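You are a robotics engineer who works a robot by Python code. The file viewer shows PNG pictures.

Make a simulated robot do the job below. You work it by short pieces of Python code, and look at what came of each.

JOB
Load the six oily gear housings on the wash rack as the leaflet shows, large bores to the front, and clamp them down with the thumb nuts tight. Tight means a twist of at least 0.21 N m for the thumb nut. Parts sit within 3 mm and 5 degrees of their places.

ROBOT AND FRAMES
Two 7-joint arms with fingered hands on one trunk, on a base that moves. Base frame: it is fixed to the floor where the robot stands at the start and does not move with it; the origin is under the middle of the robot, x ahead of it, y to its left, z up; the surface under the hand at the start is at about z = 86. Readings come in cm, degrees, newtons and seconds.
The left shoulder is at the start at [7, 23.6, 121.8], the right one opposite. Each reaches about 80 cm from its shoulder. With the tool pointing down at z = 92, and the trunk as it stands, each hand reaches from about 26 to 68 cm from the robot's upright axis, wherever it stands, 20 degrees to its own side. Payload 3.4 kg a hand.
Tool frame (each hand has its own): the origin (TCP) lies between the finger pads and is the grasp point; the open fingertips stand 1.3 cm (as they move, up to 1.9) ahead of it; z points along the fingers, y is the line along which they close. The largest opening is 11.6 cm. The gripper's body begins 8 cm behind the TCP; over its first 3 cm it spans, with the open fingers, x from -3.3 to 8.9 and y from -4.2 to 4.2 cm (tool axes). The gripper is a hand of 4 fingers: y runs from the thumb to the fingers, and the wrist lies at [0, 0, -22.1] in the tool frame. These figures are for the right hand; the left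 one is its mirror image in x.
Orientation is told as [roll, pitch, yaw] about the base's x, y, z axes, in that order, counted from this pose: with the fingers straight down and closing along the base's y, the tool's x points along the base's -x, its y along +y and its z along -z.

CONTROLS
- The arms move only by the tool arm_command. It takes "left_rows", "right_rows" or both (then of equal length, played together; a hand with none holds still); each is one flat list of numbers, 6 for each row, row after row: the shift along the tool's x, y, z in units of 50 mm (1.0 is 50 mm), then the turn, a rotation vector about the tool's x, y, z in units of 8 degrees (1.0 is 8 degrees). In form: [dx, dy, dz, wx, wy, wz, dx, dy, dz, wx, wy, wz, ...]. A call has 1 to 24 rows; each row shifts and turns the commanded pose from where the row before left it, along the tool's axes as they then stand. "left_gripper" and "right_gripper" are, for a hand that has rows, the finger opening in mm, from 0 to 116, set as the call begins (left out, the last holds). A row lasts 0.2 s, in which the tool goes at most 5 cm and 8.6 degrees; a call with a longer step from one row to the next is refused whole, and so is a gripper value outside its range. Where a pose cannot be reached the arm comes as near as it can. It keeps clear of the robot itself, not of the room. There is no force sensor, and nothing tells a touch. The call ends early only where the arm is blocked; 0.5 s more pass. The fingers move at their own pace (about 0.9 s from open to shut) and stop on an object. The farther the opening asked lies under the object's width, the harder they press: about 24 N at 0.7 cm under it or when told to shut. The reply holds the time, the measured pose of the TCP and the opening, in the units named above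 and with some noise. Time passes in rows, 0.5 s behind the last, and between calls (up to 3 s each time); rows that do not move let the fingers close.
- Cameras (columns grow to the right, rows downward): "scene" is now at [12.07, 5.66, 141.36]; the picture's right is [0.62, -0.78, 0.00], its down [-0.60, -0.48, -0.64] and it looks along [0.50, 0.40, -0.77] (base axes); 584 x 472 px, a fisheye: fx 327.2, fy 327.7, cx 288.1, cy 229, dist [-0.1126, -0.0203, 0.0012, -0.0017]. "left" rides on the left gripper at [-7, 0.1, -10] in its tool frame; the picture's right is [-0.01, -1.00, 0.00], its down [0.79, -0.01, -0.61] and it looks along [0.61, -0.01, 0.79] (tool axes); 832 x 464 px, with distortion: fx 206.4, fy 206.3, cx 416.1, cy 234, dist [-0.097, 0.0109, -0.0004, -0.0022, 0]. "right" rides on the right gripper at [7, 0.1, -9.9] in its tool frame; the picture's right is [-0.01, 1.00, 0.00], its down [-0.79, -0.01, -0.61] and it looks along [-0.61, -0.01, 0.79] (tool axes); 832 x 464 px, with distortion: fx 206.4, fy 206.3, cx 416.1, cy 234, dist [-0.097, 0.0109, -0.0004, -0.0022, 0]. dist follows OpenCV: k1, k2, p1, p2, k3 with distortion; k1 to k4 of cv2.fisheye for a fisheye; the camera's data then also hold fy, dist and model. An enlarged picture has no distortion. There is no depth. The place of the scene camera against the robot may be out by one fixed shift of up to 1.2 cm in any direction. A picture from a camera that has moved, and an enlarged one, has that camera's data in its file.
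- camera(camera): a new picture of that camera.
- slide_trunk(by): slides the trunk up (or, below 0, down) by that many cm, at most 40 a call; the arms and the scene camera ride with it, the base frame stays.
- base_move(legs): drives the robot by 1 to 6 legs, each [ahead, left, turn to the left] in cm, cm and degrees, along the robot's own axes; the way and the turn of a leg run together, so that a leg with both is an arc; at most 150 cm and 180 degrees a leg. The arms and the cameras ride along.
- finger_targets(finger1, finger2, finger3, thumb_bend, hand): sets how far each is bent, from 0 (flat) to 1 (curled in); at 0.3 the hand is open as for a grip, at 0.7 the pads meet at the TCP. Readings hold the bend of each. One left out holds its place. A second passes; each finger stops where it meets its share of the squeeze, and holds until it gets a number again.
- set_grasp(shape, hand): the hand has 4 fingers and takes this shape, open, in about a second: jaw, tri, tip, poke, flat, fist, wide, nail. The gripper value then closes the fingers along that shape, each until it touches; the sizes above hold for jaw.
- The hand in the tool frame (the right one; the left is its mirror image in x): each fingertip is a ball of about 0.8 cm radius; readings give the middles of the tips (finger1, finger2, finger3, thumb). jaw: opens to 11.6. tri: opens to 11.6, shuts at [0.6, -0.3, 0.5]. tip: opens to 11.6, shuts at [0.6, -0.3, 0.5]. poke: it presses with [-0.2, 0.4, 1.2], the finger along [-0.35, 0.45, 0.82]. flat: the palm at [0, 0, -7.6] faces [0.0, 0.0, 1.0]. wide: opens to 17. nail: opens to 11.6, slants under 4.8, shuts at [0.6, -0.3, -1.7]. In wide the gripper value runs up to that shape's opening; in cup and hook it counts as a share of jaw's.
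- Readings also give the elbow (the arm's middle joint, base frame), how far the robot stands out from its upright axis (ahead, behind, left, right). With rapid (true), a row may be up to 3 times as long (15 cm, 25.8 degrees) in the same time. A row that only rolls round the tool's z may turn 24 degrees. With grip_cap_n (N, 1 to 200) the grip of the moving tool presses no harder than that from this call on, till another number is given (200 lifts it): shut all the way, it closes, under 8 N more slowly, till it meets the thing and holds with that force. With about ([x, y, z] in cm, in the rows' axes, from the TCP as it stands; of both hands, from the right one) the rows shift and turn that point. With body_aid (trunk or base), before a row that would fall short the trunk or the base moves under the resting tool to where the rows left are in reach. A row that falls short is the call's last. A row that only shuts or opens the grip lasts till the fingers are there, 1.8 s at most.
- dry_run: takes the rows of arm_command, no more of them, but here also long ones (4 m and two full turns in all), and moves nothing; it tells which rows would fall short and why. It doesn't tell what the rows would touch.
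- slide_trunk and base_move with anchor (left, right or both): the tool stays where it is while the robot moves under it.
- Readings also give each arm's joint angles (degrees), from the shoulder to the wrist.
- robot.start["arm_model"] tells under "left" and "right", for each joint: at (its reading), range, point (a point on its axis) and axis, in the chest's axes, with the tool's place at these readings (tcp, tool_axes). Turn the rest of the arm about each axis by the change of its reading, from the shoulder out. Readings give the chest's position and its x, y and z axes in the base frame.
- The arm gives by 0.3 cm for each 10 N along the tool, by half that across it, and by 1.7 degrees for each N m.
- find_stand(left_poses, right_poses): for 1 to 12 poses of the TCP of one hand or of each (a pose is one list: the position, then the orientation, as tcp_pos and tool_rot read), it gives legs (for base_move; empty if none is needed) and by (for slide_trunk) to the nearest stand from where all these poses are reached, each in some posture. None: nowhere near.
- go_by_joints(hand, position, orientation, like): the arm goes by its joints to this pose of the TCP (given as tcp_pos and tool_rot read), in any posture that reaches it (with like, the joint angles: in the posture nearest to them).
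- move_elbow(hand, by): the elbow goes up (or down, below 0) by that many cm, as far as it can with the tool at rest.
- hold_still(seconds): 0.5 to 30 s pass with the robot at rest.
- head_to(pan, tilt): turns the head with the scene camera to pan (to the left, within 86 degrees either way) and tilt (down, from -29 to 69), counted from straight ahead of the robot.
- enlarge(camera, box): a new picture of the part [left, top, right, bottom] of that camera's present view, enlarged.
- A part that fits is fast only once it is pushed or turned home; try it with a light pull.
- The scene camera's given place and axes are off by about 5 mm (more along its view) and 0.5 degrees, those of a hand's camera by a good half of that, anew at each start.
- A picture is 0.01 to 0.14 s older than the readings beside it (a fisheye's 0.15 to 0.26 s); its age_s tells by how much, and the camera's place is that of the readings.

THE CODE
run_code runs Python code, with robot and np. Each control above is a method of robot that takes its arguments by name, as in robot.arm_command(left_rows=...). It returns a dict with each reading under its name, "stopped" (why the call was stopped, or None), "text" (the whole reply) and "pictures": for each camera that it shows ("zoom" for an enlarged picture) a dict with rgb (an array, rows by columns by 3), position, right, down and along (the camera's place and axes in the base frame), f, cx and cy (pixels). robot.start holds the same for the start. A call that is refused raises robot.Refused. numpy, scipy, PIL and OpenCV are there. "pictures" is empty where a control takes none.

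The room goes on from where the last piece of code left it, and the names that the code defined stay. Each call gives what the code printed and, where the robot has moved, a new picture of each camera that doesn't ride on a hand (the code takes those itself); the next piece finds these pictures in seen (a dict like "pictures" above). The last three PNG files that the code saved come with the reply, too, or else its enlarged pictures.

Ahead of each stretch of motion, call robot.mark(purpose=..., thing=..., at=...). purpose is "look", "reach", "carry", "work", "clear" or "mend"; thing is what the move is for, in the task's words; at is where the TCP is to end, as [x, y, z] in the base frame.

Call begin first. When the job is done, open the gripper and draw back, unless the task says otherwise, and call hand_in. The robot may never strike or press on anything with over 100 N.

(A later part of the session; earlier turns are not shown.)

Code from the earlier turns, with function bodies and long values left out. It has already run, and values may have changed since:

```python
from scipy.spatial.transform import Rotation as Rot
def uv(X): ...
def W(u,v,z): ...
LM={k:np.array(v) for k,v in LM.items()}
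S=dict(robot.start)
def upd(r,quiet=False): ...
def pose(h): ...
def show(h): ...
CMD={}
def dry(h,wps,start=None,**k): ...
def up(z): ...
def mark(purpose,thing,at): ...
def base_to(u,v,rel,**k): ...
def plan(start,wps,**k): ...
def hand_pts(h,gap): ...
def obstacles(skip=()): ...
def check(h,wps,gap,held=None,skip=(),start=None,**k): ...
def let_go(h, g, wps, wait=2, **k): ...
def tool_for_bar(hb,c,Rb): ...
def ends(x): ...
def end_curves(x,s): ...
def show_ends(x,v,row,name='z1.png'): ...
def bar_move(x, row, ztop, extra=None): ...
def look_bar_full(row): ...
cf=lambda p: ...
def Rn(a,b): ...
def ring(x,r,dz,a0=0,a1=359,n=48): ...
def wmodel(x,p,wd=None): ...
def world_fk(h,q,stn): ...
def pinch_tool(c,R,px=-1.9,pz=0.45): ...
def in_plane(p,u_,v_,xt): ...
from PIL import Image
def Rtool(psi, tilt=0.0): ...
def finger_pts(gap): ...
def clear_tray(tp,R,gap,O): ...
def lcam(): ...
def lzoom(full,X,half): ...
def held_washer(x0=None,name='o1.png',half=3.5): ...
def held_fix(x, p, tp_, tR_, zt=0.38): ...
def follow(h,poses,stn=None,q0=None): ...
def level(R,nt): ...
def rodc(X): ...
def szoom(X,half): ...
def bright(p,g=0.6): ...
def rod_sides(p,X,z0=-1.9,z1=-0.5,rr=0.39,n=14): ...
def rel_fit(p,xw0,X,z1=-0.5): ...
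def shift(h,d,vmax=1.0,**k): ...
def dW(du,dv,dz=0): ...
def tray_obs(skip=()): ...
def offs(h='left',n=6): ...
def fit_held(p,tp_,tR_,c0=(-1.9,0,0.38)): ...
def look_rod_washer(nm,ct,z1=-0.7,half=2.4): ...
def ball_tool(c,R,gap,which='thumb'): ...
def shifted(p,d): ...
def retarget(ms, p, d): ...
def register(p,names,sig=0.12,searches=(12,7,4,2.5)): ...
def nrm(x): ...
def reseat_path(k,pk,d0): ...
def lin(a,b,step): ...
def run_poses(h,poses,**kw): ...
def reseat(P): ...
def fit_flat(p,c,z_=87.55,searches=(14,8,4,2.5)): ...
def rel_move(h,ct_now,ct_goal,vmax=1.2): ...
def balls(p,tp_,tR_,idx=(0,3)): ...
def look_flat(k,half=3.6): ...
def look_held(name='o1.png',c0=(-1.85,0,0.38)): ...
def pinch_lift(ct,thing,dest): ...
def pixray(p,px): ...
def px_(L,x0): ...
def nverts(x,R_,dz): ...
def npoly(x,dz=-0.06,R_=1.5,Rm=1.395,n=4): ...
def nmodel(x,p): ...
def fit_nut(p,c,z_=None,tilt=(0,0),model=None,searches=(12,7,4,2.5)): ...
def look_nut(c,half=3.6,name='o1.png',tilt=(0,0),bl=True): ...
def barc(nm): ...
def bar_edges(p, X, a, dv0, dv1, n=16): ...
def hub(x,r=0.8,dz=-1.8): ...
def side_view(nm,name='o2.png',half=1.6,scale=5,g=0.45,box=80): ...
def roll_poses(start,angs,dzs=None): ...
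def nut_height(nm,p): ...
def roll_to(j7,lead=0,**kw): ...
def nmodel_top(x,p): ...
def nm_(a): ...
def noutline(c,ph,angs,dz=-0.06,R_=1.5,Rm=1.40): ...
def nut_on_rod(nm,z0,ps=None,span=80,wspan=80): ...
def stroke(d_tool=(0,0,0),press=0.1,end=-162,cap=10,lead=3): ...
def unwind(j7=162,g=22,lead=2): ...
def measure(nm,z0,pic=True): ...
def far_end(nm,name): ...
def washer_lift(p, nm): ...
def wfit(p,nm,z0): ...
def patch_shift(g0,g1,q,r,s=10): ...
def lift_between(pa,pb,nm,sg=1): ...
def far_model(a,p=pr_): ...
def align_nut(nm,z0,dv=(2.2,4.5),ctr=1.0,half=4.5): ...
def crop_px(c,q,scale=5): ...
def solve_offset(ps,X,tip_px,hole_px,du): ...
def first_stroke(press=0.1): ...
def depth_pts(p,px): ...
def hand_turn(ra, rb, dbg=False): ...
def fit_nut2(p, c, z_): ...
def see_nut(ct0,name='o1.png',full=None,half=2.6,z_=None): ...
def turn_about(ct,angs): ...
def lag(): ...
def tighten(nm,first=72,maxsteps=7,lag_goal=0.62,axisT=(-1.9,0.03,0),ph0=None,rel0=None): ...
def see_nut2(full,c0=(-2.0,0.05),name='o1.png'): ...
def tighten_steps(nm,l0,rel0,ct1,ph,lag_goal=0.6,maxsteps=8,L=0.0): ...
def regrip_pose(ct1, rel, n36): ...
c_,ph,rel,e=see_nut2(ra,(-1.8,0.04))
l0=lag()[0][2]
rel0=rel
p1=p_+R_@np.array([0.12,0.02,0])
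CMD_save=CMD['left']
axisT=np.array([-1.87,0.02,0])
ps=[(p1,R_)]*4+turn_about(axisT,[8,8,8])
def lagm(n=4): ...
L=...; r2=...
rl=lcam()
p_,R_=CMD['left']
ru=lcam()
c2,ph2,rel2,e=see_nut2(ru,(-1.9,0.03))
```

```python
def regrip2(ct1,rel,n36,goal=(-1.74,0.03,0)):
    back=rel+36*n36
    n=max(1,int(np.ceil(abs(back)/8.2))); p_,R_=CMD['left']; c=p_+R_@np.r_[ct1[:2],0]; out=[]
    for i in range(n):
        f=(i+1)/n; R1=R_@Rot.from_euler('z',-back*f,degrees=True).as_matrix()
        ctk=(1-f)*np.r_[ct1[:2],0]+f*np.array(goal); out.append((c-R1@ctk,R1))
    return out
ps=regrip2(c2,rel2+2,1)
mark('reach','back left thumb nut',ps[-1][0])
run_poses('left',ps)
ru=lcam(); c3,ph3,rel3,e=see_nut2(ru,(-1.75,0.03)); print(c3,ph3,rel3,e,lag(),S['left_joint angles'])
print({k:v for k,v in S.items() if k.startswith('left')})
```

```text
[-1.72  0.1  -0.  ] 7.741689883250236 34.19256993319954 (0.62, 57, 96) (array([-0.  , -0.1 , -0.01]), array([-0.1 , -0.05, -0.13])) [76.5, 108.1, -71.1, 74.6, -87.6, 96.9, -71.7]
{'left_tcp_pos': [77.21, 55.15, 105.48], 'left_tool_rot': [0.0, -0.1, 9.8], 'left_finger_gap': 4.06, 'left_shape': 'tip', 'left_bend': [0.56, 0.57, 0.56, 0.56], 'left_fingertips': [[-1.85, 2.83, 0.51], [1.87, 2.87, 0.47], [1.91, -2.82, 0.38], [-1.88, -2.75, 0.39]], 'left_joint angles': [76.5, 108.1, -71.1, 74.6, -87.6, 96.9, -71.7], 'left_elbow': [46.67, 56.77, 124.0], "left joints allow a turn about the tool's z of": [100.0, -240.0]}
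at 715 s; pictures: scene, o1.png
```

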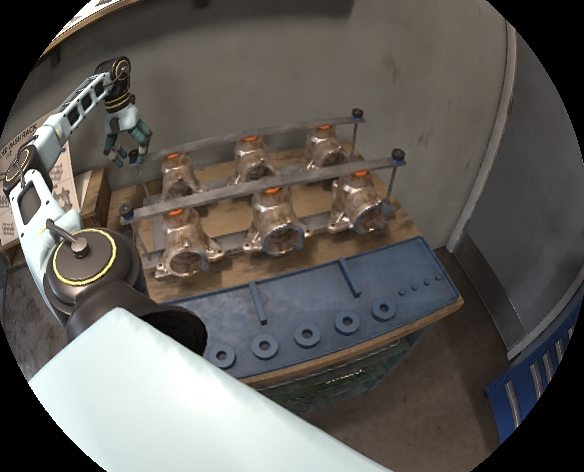

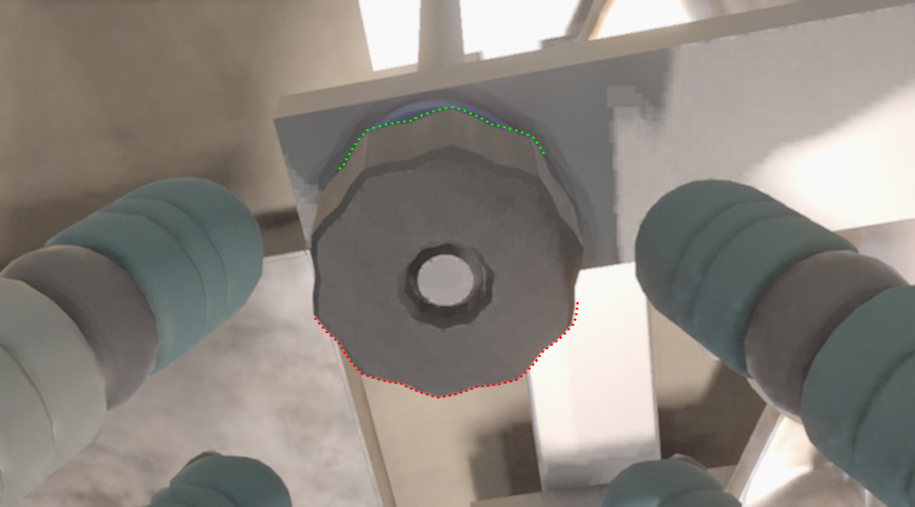

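```python
mark('work','back left thumb nut',pose('left')[0])
l0=lag()[0][2]; axisT=np.array([-1.78,0.06,0])
p_,R_=CMD['left']
run_poses('left',[(p_,R_)]*3,left_gripper=0,grip_cap_n=200)
def rep(tag):
    global r2,c2,ph2,rel2,e2
    r2=lcam(); c2,ph2,rel2,e2=see_nut2(r2,(-1.8,0.03)); L=lag()
    print(tag,'ph',round(ph2,1),'rel',round(rel2,1),'lag',round(l0-L[0][2],2),L,np.round(c2,2),e2,'j7',S['left_joint angles'][6],'tips',S['left_fingertips'][0],S['left_fingertips'][3])
rep('shut')
for st in ([6],[6]):
    run_poses('left',turn_about(axisT,st)); rep(sum(st))
```

```text
shut ph 7.4 rel 33.9 lag -0.1 (array([ 0.  , -0.1 ,  0.09]), array([-0.09, -0.03, -0.12])) [-1.72  0.1   0.  ] (0.65, 53, 96) j7 -71.8 tips [-1.94, 2.17, 0.5] [-1.8, -2.09, 0.42]
6 ph 7.9 rel 4.1 lag 0.3 (array([-0.1 ,  0.  , -0.31]), array([ 0.05, -0.06, -0.06])) [-1.74  0.04 -0.  ] (0.54, 72, 97) j7 -77.8 tips [-1.9, 1.93, 0.37] [-1.85, -2.04, 0.45]
6 ph 7.4 rel 9.7 lag -0.1 (array([0.1 , 0.2 , 0.09]), array([-0.03, -0.17,  0.02])) [-1.72  0.04 -0.  ] (0.18, 92, 98) j7 -84.4 tips [-1.9, 1.93, 0.37] [-1.91, -1.91, 0.41]
at 718 s; pictures: scene, o1.png
```

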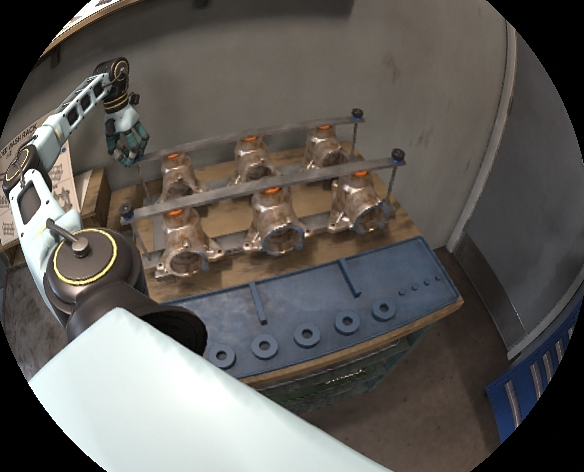

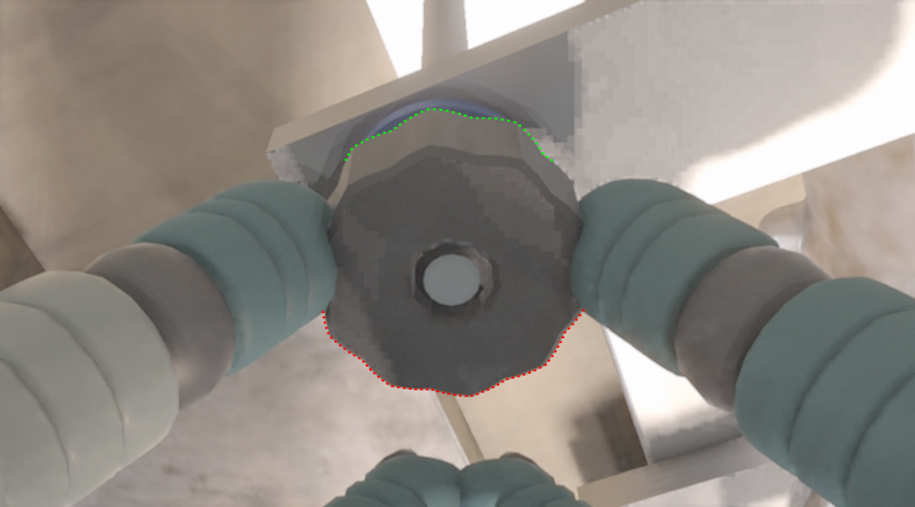

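```python
run_poses('left',turn_about(axisT,[7,7,7,7])); rep(28)
run_poses('left',turn_about(axisT,[5])); rep(5)
```

```text
28 ph 30.4 rel 24.8 lag 0.0 (array([-0.1 , -0.1 , -0.01]), array([-0.31, -0.13,  0.06])) [-1.46  0.02 -0.  ] (0.83, 39, 69) j7 -113.9 tips [-1.9, 1.93, 0.37] [-1.81, -1.75, 0.31]
5 ph 2.0 rel 1.3 lag 0.0 (array([-0.2 , -0.3 , -0.01]), array([-0.38, -0.08,  0.05])) [-1.48  0.06 -0.  ] (0.61, 30, 49) j7 -119.2 tips [-1.9, 1.79, 0.4] [-1.81, -1.75, 0.31]
at 720 s; pictures: scene, o1.png
```

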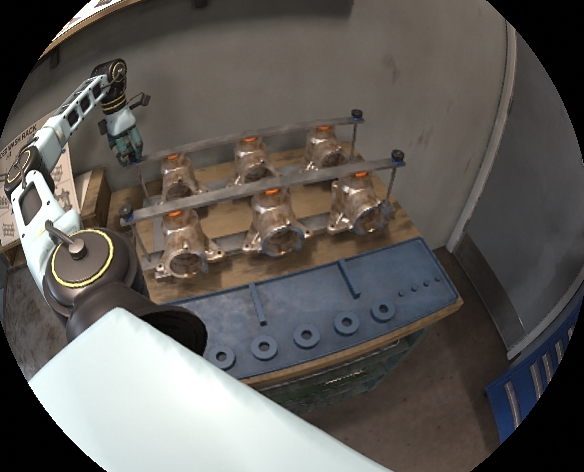

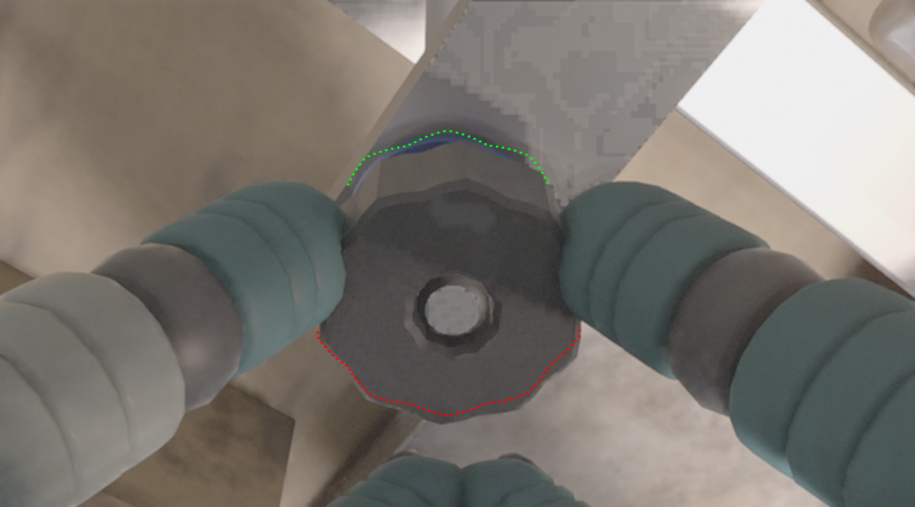

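```python
p_,R_=CMD['left']; print(uv(p_))
psi=45; Rg=Rtool(psi,0)
nutB=W(73.75,-31.55,108.4)
tcpB=nutB-Rg@np.array([-1.85,0,0])
ride=tcpB+dW(0.38,29.35,0)
print(uv(tcpB),uv(ride))
wps=[(p_+up(3.0),R_,1.5),(ride,Rg)]
```

```text
[ 92.21  26.01 105.35]
[ 72.44 -32.86 108.4 ] [ 72.82  -3.51 108.4 ]
at 720 s; pictures: none, as the robot has not moved
```

```python
dry('left',wps)
try: check('left',wps,40)
except Exception as ex: print(ex)
ps=plan(CMD['left'],wps); print(len(ps)); 
for p,R in ps: print(np.round(uv(p),1),end=' ')
```

```text
dry: every row is in reach
left fingertips at the last pose, as now bent (base frame): [[68.6, 24.5, 108.0], [68.4, 20.4, 108.0], [69.3, 20.0, 108.0], [71.9, 23.0, 108.1]]
17 rows; near: {'rodFL': (2.0, [78, 4, 108]), 'H6': (2.1, [92, 26, 106]), 'wallshelf': (3.6, [92, 25, 108]), 'wall': (1.1, [92, 26, 107]), 'riser': (-0.2, [86, 17, 108])}
17
[ 92.2  26.  106.6] [ 92.1  25.9 107.9] [ 91.6  25.1 108.4] [ 90.4  23.3 108.4] [ 88.9  21.  108.4] [ 87.5  18.8 108.4] [ 86.   16.5 108.4] [ 84.5  14.3 108.4] [ 83.   12.  108.4] [ 81.5   9.7 108.4] [ 80.    7.5 108.4] [ 78.6   5.2 108.4] [ 77.1   3.  108.4] [ 75.6   0.7 108.4] [ 74.2  -1.4 108.4] [ 73.2  -2.9 108.4] [ 72.8  -3.5 108.4]
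at 720 s; pictures: scene
```

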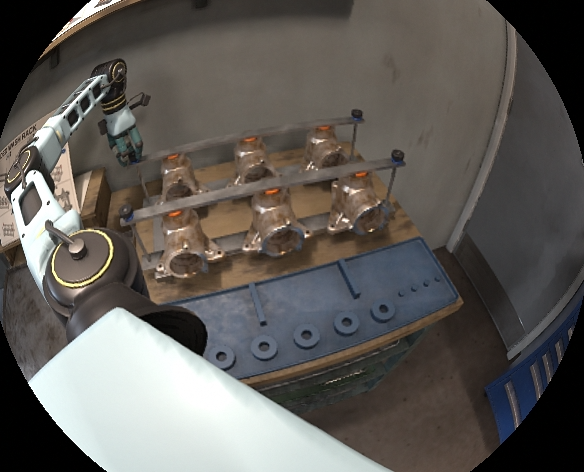

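```python
P,r=hand_pts('left',40); print(P.min(0),P.max(0),r.min(),r.max(),len(P))
for n,t in obstacles(()).items():
    Q=np.array([uv(x) for x in t.data[::max(1,len(t.data)//400)]]); print(n,np.round(Q.min(0),1),np.round(Q.max(0),1))
```

```text
[ -7.3 -20.8 -22.1] [ 4.  20.8  0.5] 0.8 6.5 74
rodFL [73.3 24.1 89.7] [ 74.1  24.9 105.1]
rodFR [ 73.3 -31.9  89.7] [ 74.1 -31.1 105.1]
rodBL [92.8 24.1 89.7] [ 93.6  24.9 105.1]
rodBR [ 92.8 -31.9  89.7] [ 93.6 -31.1 105.1]
plugFL [70.1 11.5 90.4] [77.2 18.6 92.9]
plugFM [70.2 -7.  90.4] [77.2  0.1 92.9]
plugFR [ 70.2 -25.5  90.4] [ 77.3 -18.4  92.9]
plugBL [89.6 11.5 90.4] [96.7 18.6 92.9]
plugBM [89.6 -7.  90.4] [96.7  0.1 92.9]
plugBR [ 89.7 -25.5  90.4] [ 96.7 -18.4  92.9]
H1 [ 84.4 -29.7  90.5] [103.4 -14.2 102.5]
H4 [ 84.4 -11.2  90.5] [103.4   4.3 102.5]
H5 [84.4  7.3 90.4] [103.4  22.8 102.4]
H2 [ 65.  -29.6  90.4] [ 83.9 -14.2 102.4]
H3 [ 65.  -11.2  90.4] [ 83.9   4.3 102.4]
H6 [64.9  7.3 90.4] [ 83.9  22.7 102.4]
wallshelf [ 89. -50. 139.] [102.   68.  142.3]
wall [107. -50.  86.] [107.  30. 140.]
riser [86. 32. 90.] [ 96.  89. 116.]
shelving [48. 92. 86.] [ 98.  92. 146.]
at 720 s; pictures: none, as the robot has not moved
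```

```python
check('left',wps,4.0)
mark('clear','back left thumb nut',ride)
let_go('left',40,wps,wait=2)
```

```text
17 rows; near: {'rodBL': (1.6, [92, 26, 106]), 'wallshelf': (3.6, [92, 25, 108]), 'riser': (1.6, [92, 26, 106])}
left t 726.6 uvz [ 72.73  -3.46 108.33] rot rel [-0.2 -0.1 45. ] gap 4.08 q [ 78  81 -61 109 -87 106  44] elbow [ 69.3  25.4 121.9] stand [ 18.88  13.85 -61.6  121.81]
at 727 s; pictures: scene
```

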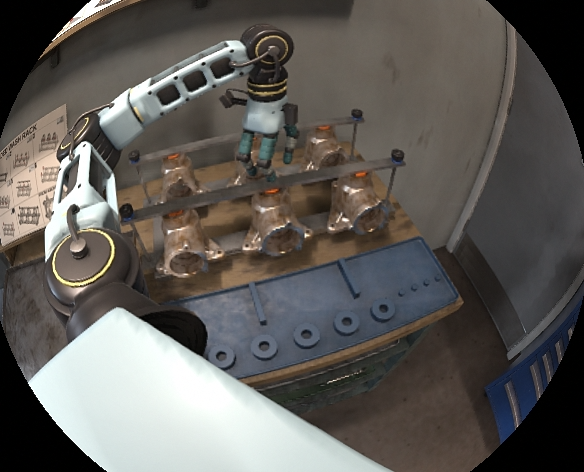

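```python
ims=[]
for nm in ('tFL','tBL','tFR','tBR'):
    z=szoom(LM[nm]-up(1.2),3.2)
    im=Image.fromarray(bright(z,0.55)['rgb'] if isinstance(bright(z,0.55),dict) else bright(z,0.55)).resize((480,int(480*z['rgb'].shape[0]/z['rgb'].shape[1])))
    ims.append(np.array(im))
h_=min(i.shape[0] for i in ims); ims=[i[:h_] for i in ims]
Image.fromarray(np.vstack([np.hstack(ims[:2]),np.hstack(ims[2:])])).save('o1.png')
```

```text
at 727 s; pictures: o1.png
```

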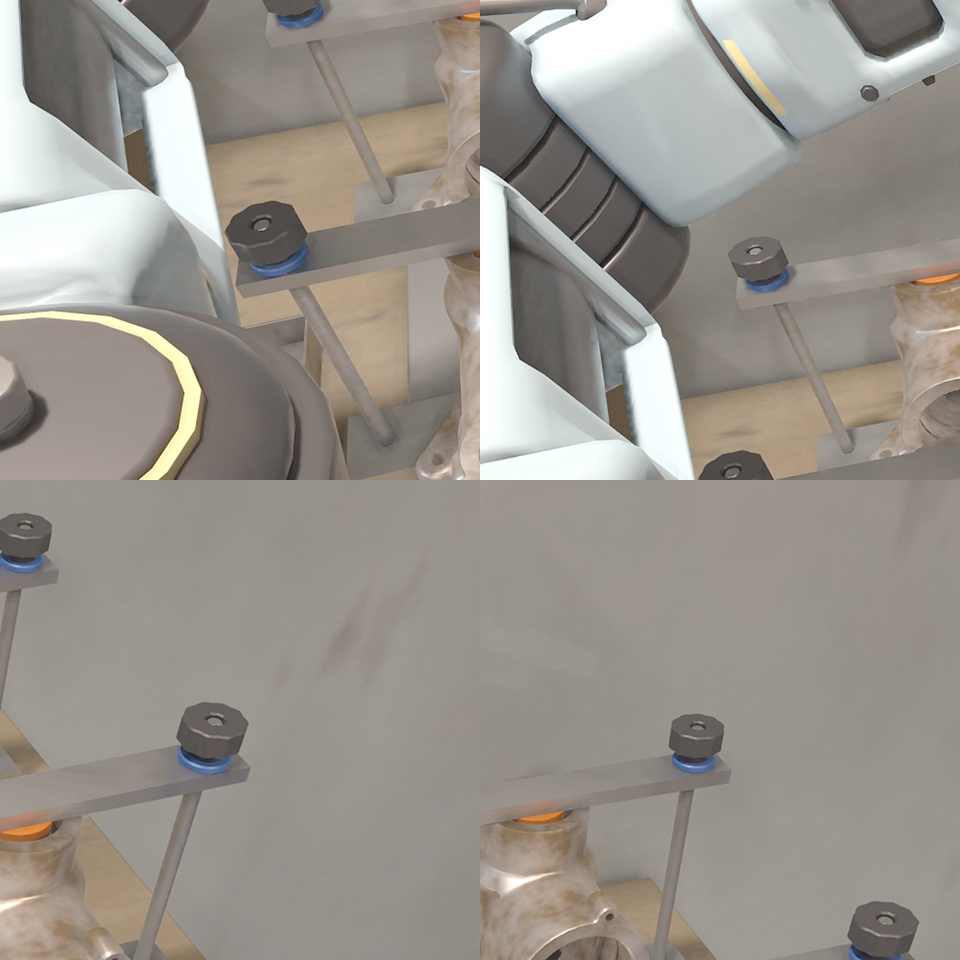

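```python
mark('reach','front right thumb nut',tcpB)
base_to(18.5,-15.5,-61.4)
show('left'); print(uv(CMD['left'][0]),lag())
full=lcam()
c_,ph,rel,e=see_nut((-1.85,0,3.0),full=full,half=3.0,z_=105.45); print(c_,ph,rel,e)
```

```text
leg [25.61, -14.34, 0.2] -> [ 18.19 -15.32 -61.4  121.82] []
left t 729.1 uvz [ 72.23 -32.82 108.27] rot rel [-0.1 -0.1 45. ] gap 4.08 q [ 78  81 -61 109 -87 106  44] elbow [ 68.8  -3.5 121.6] stand [ 18.19 -15.32 -61.4  121.82]
[ 72.19 -32.49 108.4 ] (array([ 0.1, -0.1,  0.2]), array([ 0.2 , -0.26,  0.13]))
[-1.82 -0.09  2.93] 13.496911837996812 20.222032231407134 (0.26, 92, 98)
at 729 s; pictures: scene, o1.png
```

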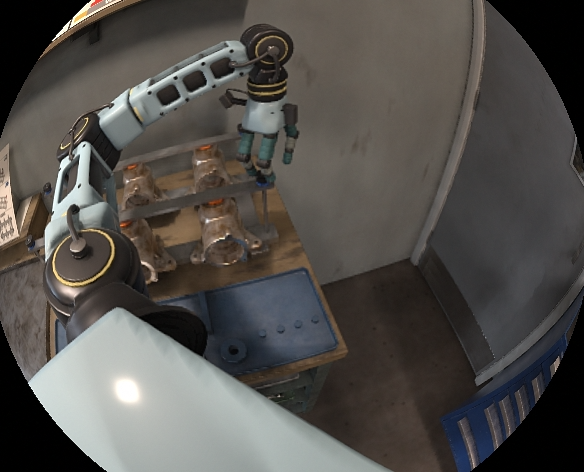

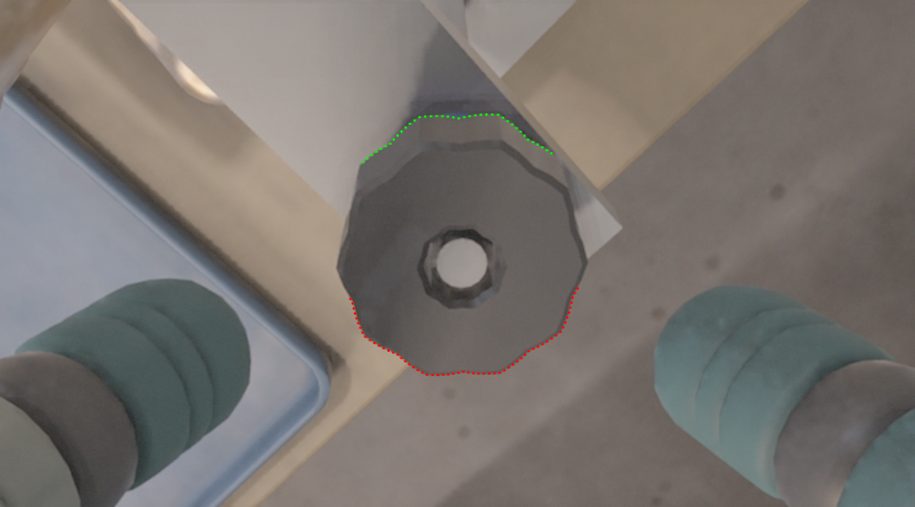

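```python
def down_to(c_,back,dz,goal=(-1.85,0.03,0)):
    p_,R_=CMD['left']; c=p_+R_@np.r_[c_[:2],0]; n=max(3,int(np.ceil(abs(back)/8.2))); out=[]
    for i in range(n):
        f=(i+1)/n; R1=R_@Rot.from_euler('z',-back*f,degrees=True).as_matrix()
        g=min(1,f*1.5); ctk=(1-g)*np.r_[c_[:2],0]+g*np.array(goal)
        out.append((c-R1@ctk-up(dz*(f if n>3 else (0.38,0.78,1)[i])),R1))
    return out
ps=down_to(c_,rel+0.5,3.0)
mark('reach','front right thumb nut',ps[-1][0])
run_poses('left',ps)
ru=lcam(); c3,ph3,rel3,e=see_nut((-1.85,0.03,0),full=ru,z_=105.42); print(c3,ph3,rel3,e,lag(),S['left_joint angles']); show('left')
print(see_nut2(ru,(-1.85,0.03),name='o2.png'))
```

```text
[-1.86 -0.05 -0.16] 13.10016248167895 35.11304419192662 (0.69, 56, 96) (array([0.1 , 0.2 , 0.02]), array([ 0.2 , -0.04,  0.07])) [74.2, 81.0, -62.7, 107.9, -88.6, 101.7, 63.8]
left t 730.3 uvz [ 72.76 -33.16 105.33] rot rel [-0.1  0.2 65.9] gap 4.08 q [ 74  81 -63 108 -89 102  64] elbow [ 68.8  -3.4 121.4] stand [ 18.2  -15.33 -61.4  121.83]
(array([-1.78, -0.06, -0.  ]), np.float64(14.104886043470376), np.float64(0.11776775371804149), (0.75, 65, 98))
at 730 s; pictures: scene, o1.png, o2.png
```

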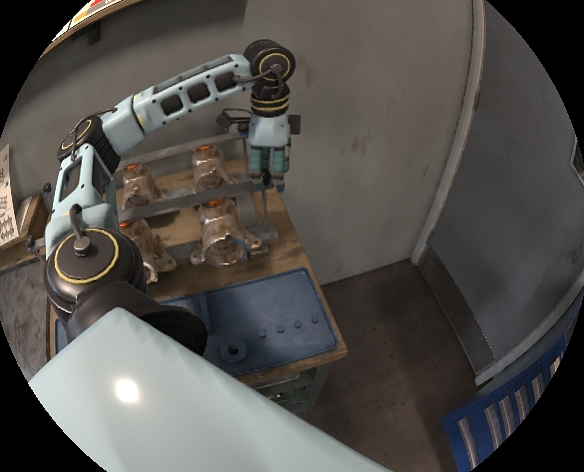

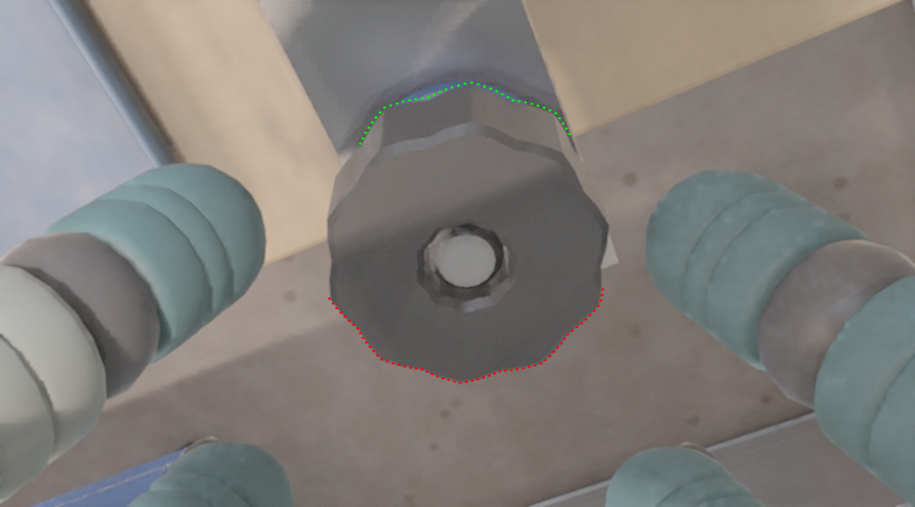

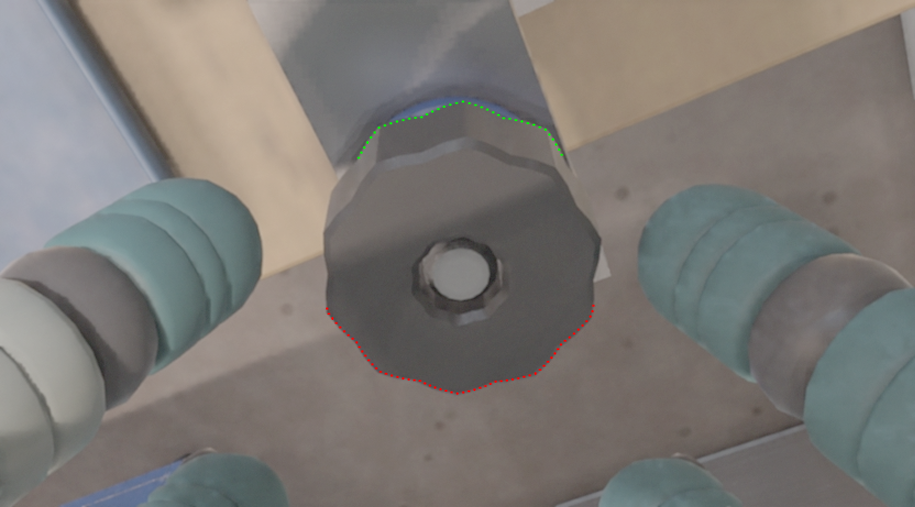

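```python
mark('work','front right thumb nut',pose('left')[0])
l0=lag()[0][2]; axisT=np.array([-1.86,-0.03,0]); rel0=rel3
def rep(tag):
    global r2,c2,ph2,rel2,e2
    r2=lcam(); c2,ph2,rel2,e2=see_nut2(r2,(-1.8,0.0)); L=lag()
    print(tag,'ph',round(ph2,1),'rel',round(rel2,1),'lag',round(l0-L[0][2],2),L,np.round(c2,2),e2,'j7',S['left_joint angles'][6],'tips',S['left_fingertips'][0],S['left_fingertips'][3])
p_,R_=CMD['left']
run_poses('left',[(p_,R_)]*6+turn_about(axisT,[8]*6),left_gripper=0,grip_cap_n=200); rep(48)
```

```text
48 ph 24.1 rel 21.8 lag 0.2 (array([ 0.  ,  0.2 , -0.18]), array([-0.04, -0.2 ,  0.04])) [-1.7  -0.09  0.  ] (0.14, 57, 62) j7 17.1 tips [-1.88, 1.77, 0.38] [-1.91, -1.95, 0.34]
at 734 s; pictures: scene, o1.png
```

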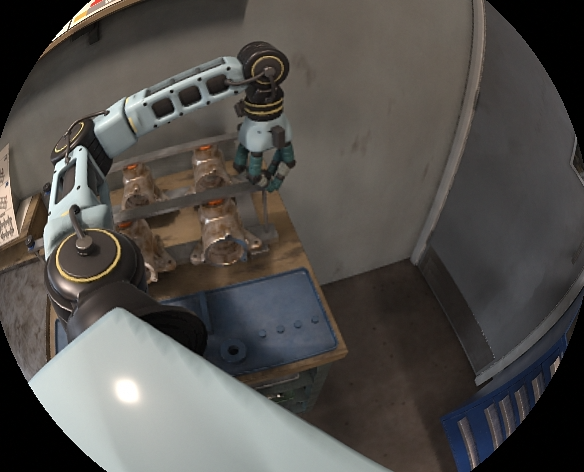

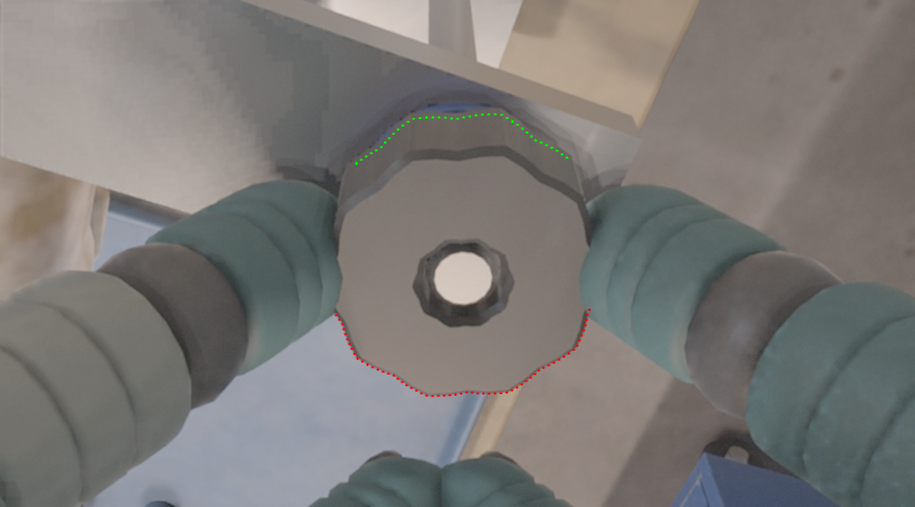

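```python
for st in ([7,7],[5],[4]):
    run_poses('left',turn_about(axisT,st)); rep(sum(st))
```

```text
14 ph 14.0 rel 25.6 lag 0.2 (array([ 0.  ,  0.2 , -0.18]), array([-0.14, -0.17,  0.04])) [-1.72 -0.09  0.  ] (0.11, 59, 65) j7 3.1 tips [-1.88, 1.77, 0.38] [-1.91, -1.95, 0.34]
5 ph 10.4 rel 27.0 lag 0.2 (array([-0.1 ,  0.1 , -0.18]), array([-0.02, -0.19,  0.06])) [-1.76 -0.1  -0.  ] (0.15, 59, 78) j7 -1.8 tips [-1.88, 1.77, 0.38] [-1.91, -1.95, 0.34]
4 ph 6.9 rel 27.4 lag 0.3 (array([-0.1 , -0.2 , -0.28]), array([-0.28, -0.11,  0.02])) [-1.75 -0.09  0.  ] (0.25, 60, 90) j7 -5.8 tips [-1.88, 1.77, 0.38] [-1.91, -1.95, 0.34]
at 737 s; pictures: scene, o1.png
```

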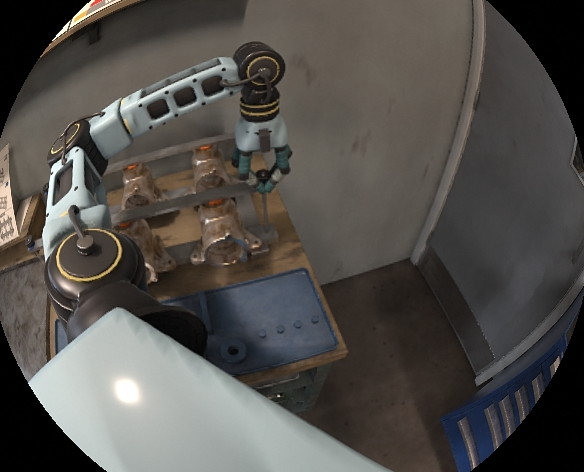

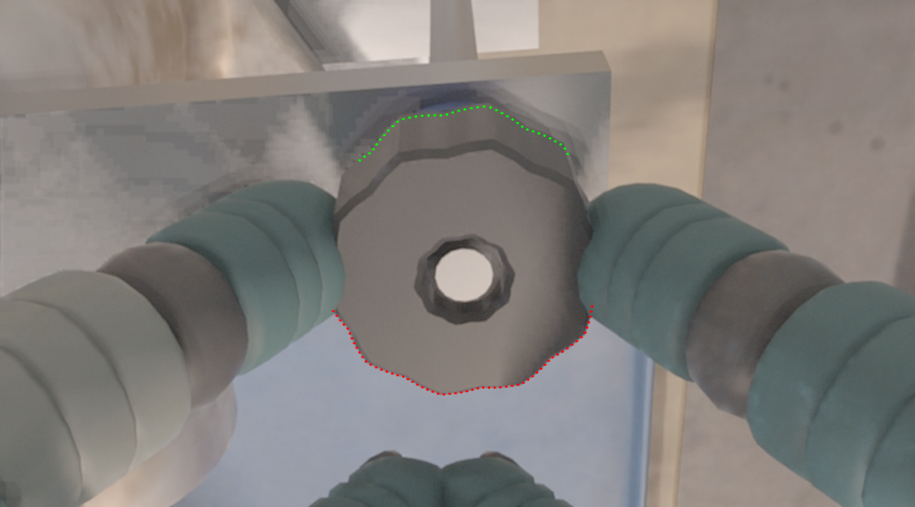

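```python
prev=ph2
for i in range(3):
    run_poses('left',turn_about(axisT,[8,8,8])); rep(24)
    d=(prev-ph2+4)%36-4; prev=ph2; print('   nut turned',round(d,1))
    if d<8 or abs(c2[0]+1.78)>0.2: break
```

```text
24 ph 22.4 rel 30.8 lag 0.5 (array([-0.2 ,  0.1 , -0.48]), array([-0.27, -0.13, -0.05])) [-1.79 -0.1  -0.  ] (0.28, 59, 86) j7 -30.5 tips [-1.88, 1.77, 0.38] [-1.91, -1.95, 0.34]
   nut turned 20.5
24 ph 6.7 rel 3.4 lag 0.1 (array([-0.3 , -0.1 , -0.08]), array([ 0.05, -0.03,  0.01])) [-2.18 -0.12 -0.  ] (0.51, 59, 80) j7 -56.2 tips [-1.92, 1.67, 0.44] [-1.76, -2.05, 0.32]
   nut turned 15.8
at 740 s; pictures: scene, o1.png
```

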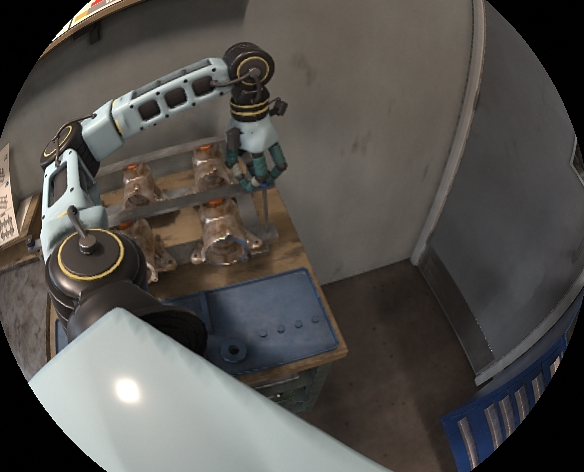

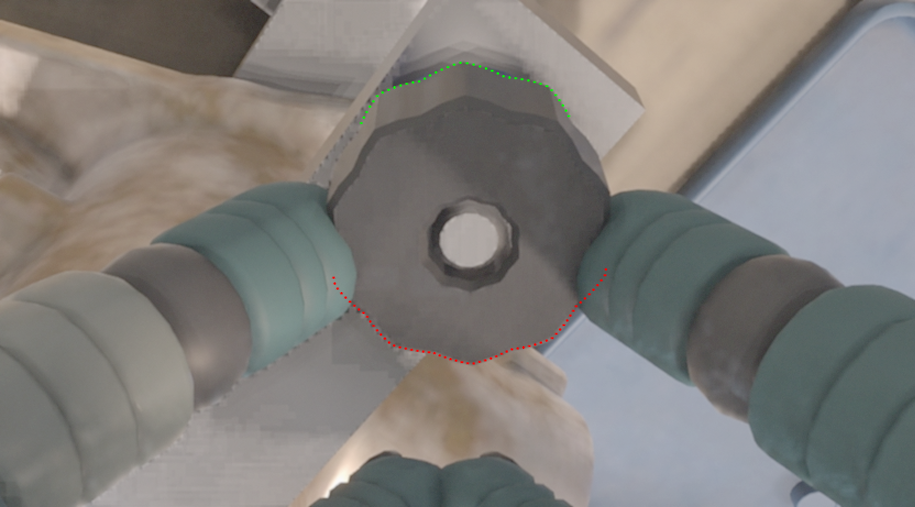

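```python
rl=r2; p_,R_=CMD['left']
run_poses('left',[(p_,R_)]*1,left_gripper=37)
ru=lcam(); print(hand_turn(rl,ru)); c3,ph3,rel3,e=see_nut2(ru,(-1.95,-0.05)); print(c3,ph3,rel3,e,lag(),S['left_joint angles']); show('left')
```

```text
(array([-0.1 , -0.28,  0.34, -0.2 , -0.12, -0.12]), 0.213, 282)
[-2.03 -0.04  0.  ] 9.171533948299878 6.05084535494349 (0.86, 45, 84) (array([-0.4 , -0.2 ,  0.02]), array([-0.04, -0.04,  0.01])) [69.3, 88.3, -58.5, 113.6, -86.6, 100.1, -56.3]
left t 741.7 uvz [ 72.5  -29.83 105.39] rot rel [  0.4  -0.2 -53.1] gap 3.75 q [ 69  88 -58 114 -87 100 -56] elbow [ 67.8  -0.4 122.1] stand [ 18.19 -15.32 -61.4  121.79]
at 742 s; pictures: scene, o1.png
```

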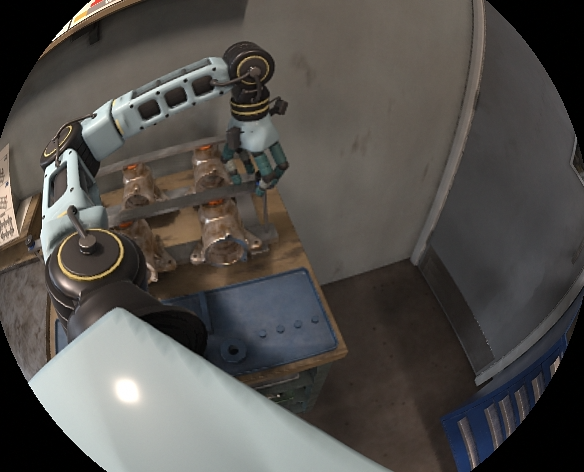

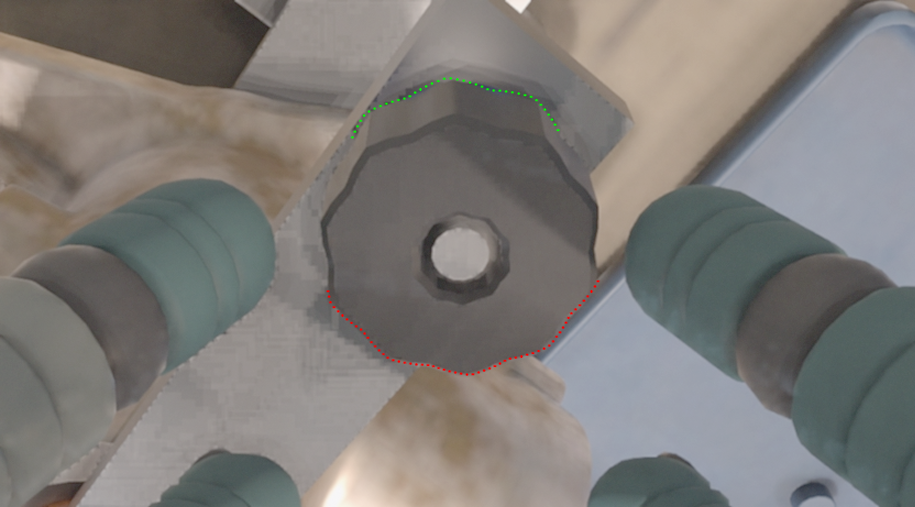

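```python
ps=regrip2(c3,7.0,0,goal=(-1.80,0.0,0))
run_poses('left',ps)
ru=lcam(); c3,ph3,rel3,e=see_nut2(ru,(-1.8,0.0)); print(c3,ph3,rel3,e,lag())
l0=lag()[0][2]; axisT=np.array([-1.86,0.0,0])
if abs(c3[0]+1.80)<0.1:
    p_,R_=CMD['left']
    run_poses('left',[(p_,R_)]*8+turn_about(axisT,[8,8]),left_gripper=0,grip_cap_n=200); rep(16)
    print('   nut turned',round((ph3-ph2+4)%36-4,1))
```

```text
[-1.74  0.   -0.  ] 7.675271695980363 33.796956634470796 (0.47, 80, 91) (array([-0.4 , -0.2 ,  0.32]), array([-0.05, -0.09,  0.07]))
16 ph 6.9 rel 12.4 lag 0.6 (array([-0.2 , -0.1 , -0.28]), array([-0.14, -0.09,  0.15])) [-1.64  0.01 -0.  ] (0.57, 47, 81) j7 -65.7 tips [-1.88, 1.79, 0.42] [-1.86, -1.84, 0.27]
   nut turned 0.8
at 746 s; pictures: scene, o1.png
```

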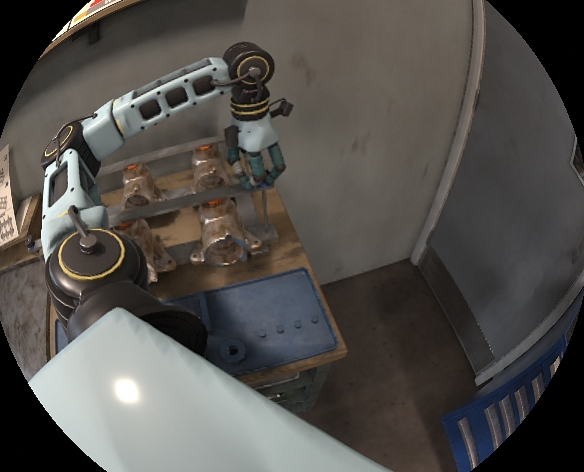

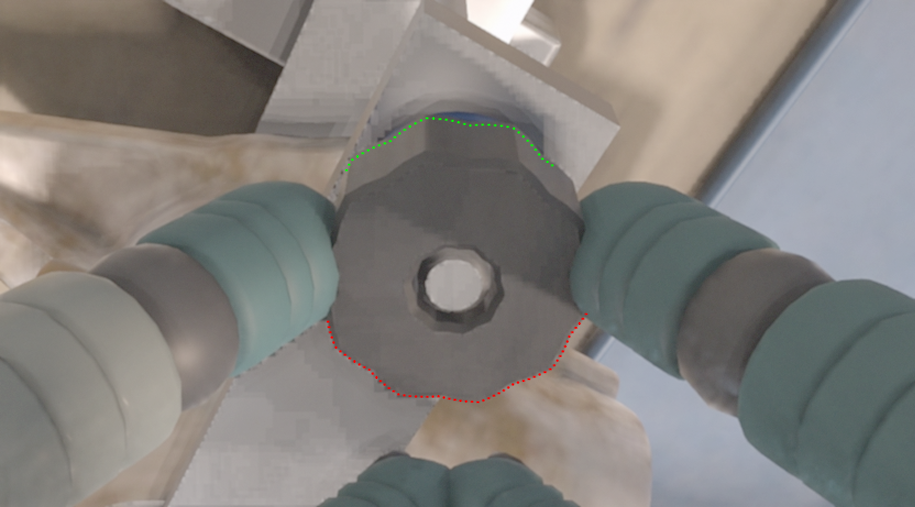

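```python
def turn_shift(ct,angs,d):
    ps=turn_about(ct,angs); n=len(ps)
    return [(p+R@np.r_[d[:2],0]*(i+1)/n,R) for i,(p,R) in enumerate(ps)]
prev=ph2
run_poses('left',turn_shift(axisT,[7,7],(0.08,0))); rep(14); print('   nut turned',round((prev-ph2+4)%36-4,1)); prev=ph2
if abs(c2[0]+1.8)<0.3:
    run_poses('left',turn_about(axisT,[6,6])); rep(12); print('   nut turned',round((prev-ph2+4)%36-4,1)); prev=ph2
```

```text
14 ph 6.2 rel 26.2 lag 0.5 (array([-0.2 ,  0.3 , -0.18]), array([-0.46, -0.04,  0.16])) [-1.63 -0.04 -0.  ] (0.76, 55, 88) j7 -80.9 tips [-1.88, 1.79, 0.42] [-1.86, -1.84, 0.27]
   nut turned 0.6
12 ph 6.2 rel 1.8 lag 0.7 (array([-0.2 ,  0.  , -0.38]), array([-0.57,  0.04,  0.16])) [-1.4  -0.04 -0.  ] (0.72, 59, 94) j7 -93.1 tips [-1.88, 1.79, 0.42] [-2.01, -1.88, 0.31]
   nut turned 0.1
at 748 s; pictures: scene, o1.png
```

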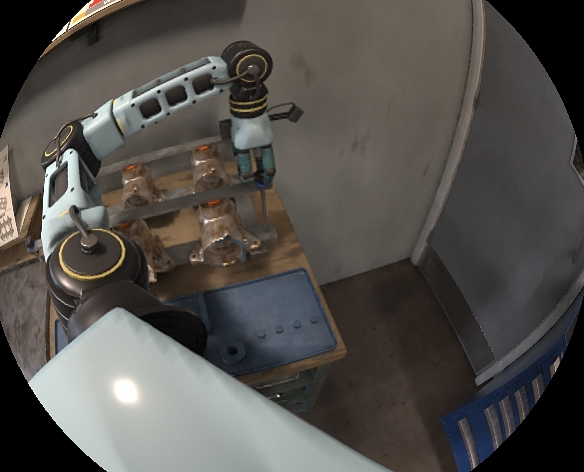

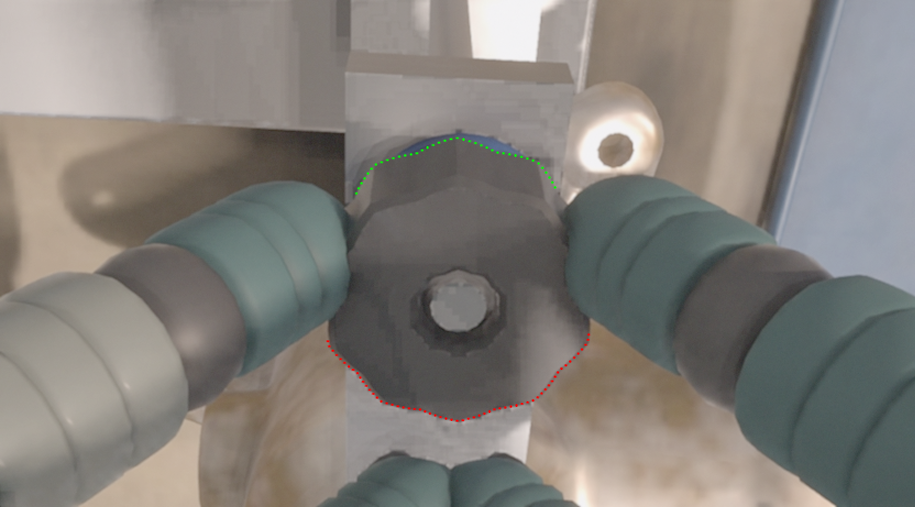

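```python
p_,R_=CMD['left']
nutF=p_+R_@np.array([-1.80,0,0]); print(uv(nutF),uv(pose('left')[0]+pose('left')[1]@np.array([c2[0],c2[1],0])))
psi=55; Rg=Rtool(psi,0)
nutB=W(93.15,-31.55,108.3)
tcpB=nutB-Rg@np.array([-1.85,0,0])
wps=[(p_+up(2.9),R_,1.5),(tcpB,Rg)]
dry('left',wps); check('left',wps,4.0)
```

```text
[ 73.71 -31.33 105.4 ] [ 73.73 -31.5  105.24]
dry: every row is in reach
left fingertips at the last pose, as now bent (base frame): [[96.7, 3.2, 107.9], [97.1, -0.8, 107.9], [97.9, -1.0, 107.9], [100.3, 2.4, 108.0]]
23 rows; near: {'rodFR': (1.6, [74, -30, 106]), 'rodBR': (2.4, [90, -33, 108]), 'H2': (3.5, [74, -30, 106]), 'wallshelf': (3.4, [92, -33, 108])}
at 748 s; pictures: scene
```

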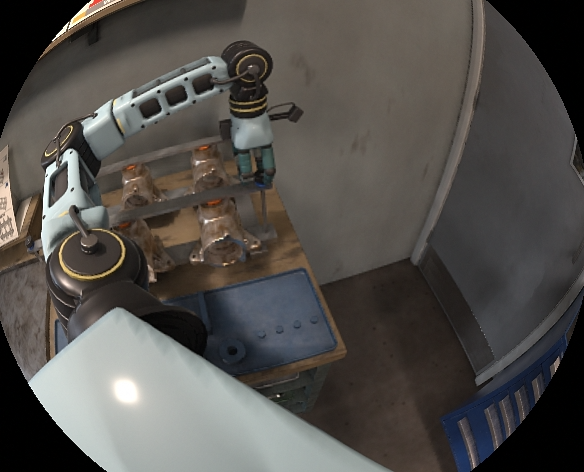

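```python
mark('reach','back right thumb nut',tcpB)
ps=[CMD['left']]*2+plan(CMD['left'],wps)
if len(ps)>24: 
    ps=[CMD['left']]*1+plan(CMD['left'],wps)
run_poses('left',ps,left_gripper=40)
show('left'); print(lag())
full=lcam()
c_,ph,rel,e=see_nut((-1.85,0,2.9),full=full,half=3.0,z_=105.45); print(c_,ph,rel,e)
```

```text
left t 753.9 uvz [ 92.02 -33.28 108.42] rot rel [-0.1  0.4 54.7] gap 4.1 q [  85   58  -58   45 -112  108   10] elbow [ 69.2 -14.4 122.4] stand [ 18.19 -15.32 -61.4  122.27]
(array([0.1, 0.4, 0.3]), array([ 0.22, -0.07, -0.12]))
[-1.86 -0.04  2.89] 8.221065639221539 5.19812300894904 (0.86, 19, 33)
at 754 s; pictures: scene, o1.png
```

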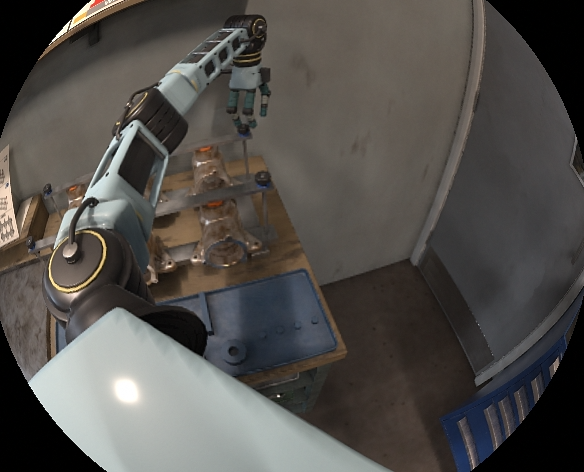

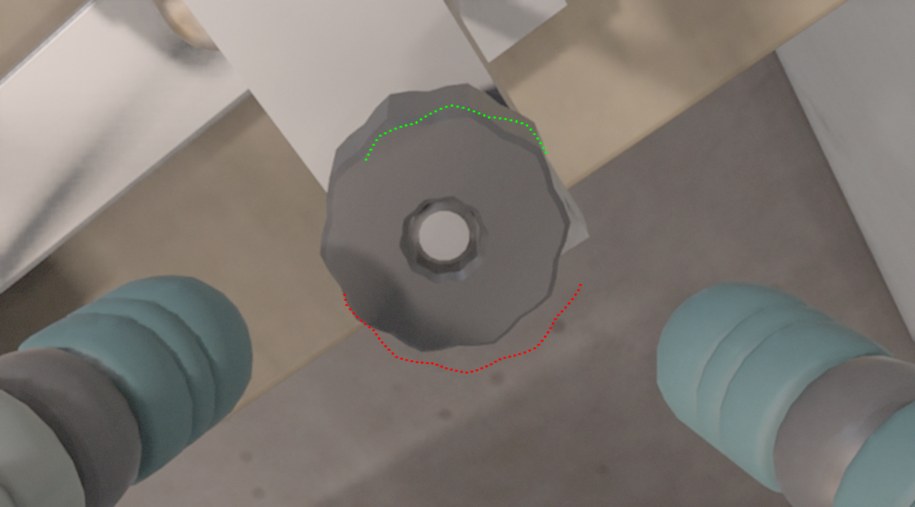

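```python
c_,ph,rel,e=see_nut((-2.17,0.17,2.9),full=full,half=3.0,z_=105.45); print(c_,ph,rel,e)
```

```text
[-2.12  0.15  2.89] 29.177524510223236 26.15458187995074 (0.37, 91, 99)
at 754 s; pictures: o1.png
```

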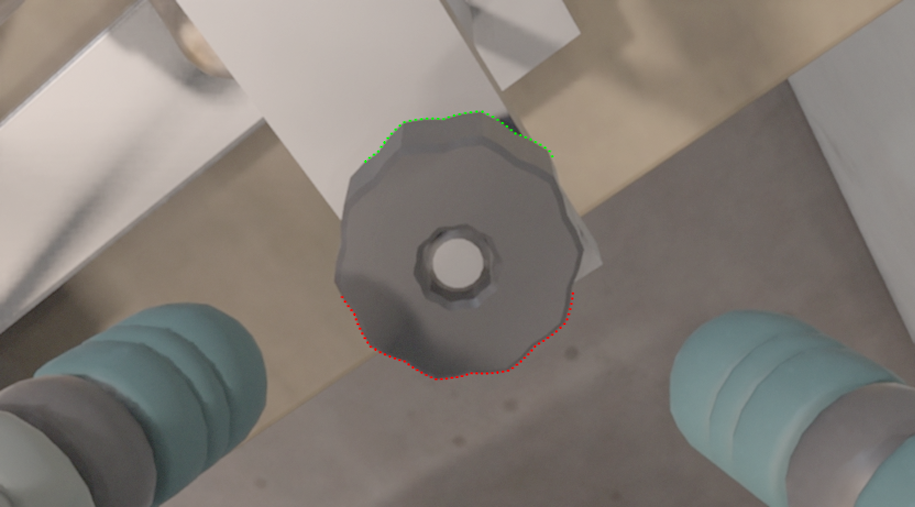

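```python
ps=down_to(c_,rel+0.5,2.95,goal=(-1.88,0.02,0))
mark('reach','back right thumb nut',ps[-1][0])
run_poses('left',ps)
ru=lcam(); c3,ph3,rel3,e=see_nut2(ru,(-1.85,0.03)); print(c3,ph3,rel3,e,lag(),S['left_joint angles']); show('left')
```

```text
[-1.76  0.19 -0.  ] 29.115459859244922 35.567775789165296 (0.87, 61, 96) (array([0.  , 0.  , 0.45]), array([ 0.23, -0.15,  0.11])) [82.2, 56.3, -56.8, 41.7, -113.4, 103.8, 34.0]
left t 755.4 uvz [ 93.04 -33.35 105.24] rot rel [ 0.   0.  81.2] gap 4.1 q [  82   56  -57   42 -113  104   34] elbow [ 69.6 -15.1 121.3] stand [ 18.2  -15.33 -61.4  122.27]
at 755 s; pictures: scene, o1.png
```

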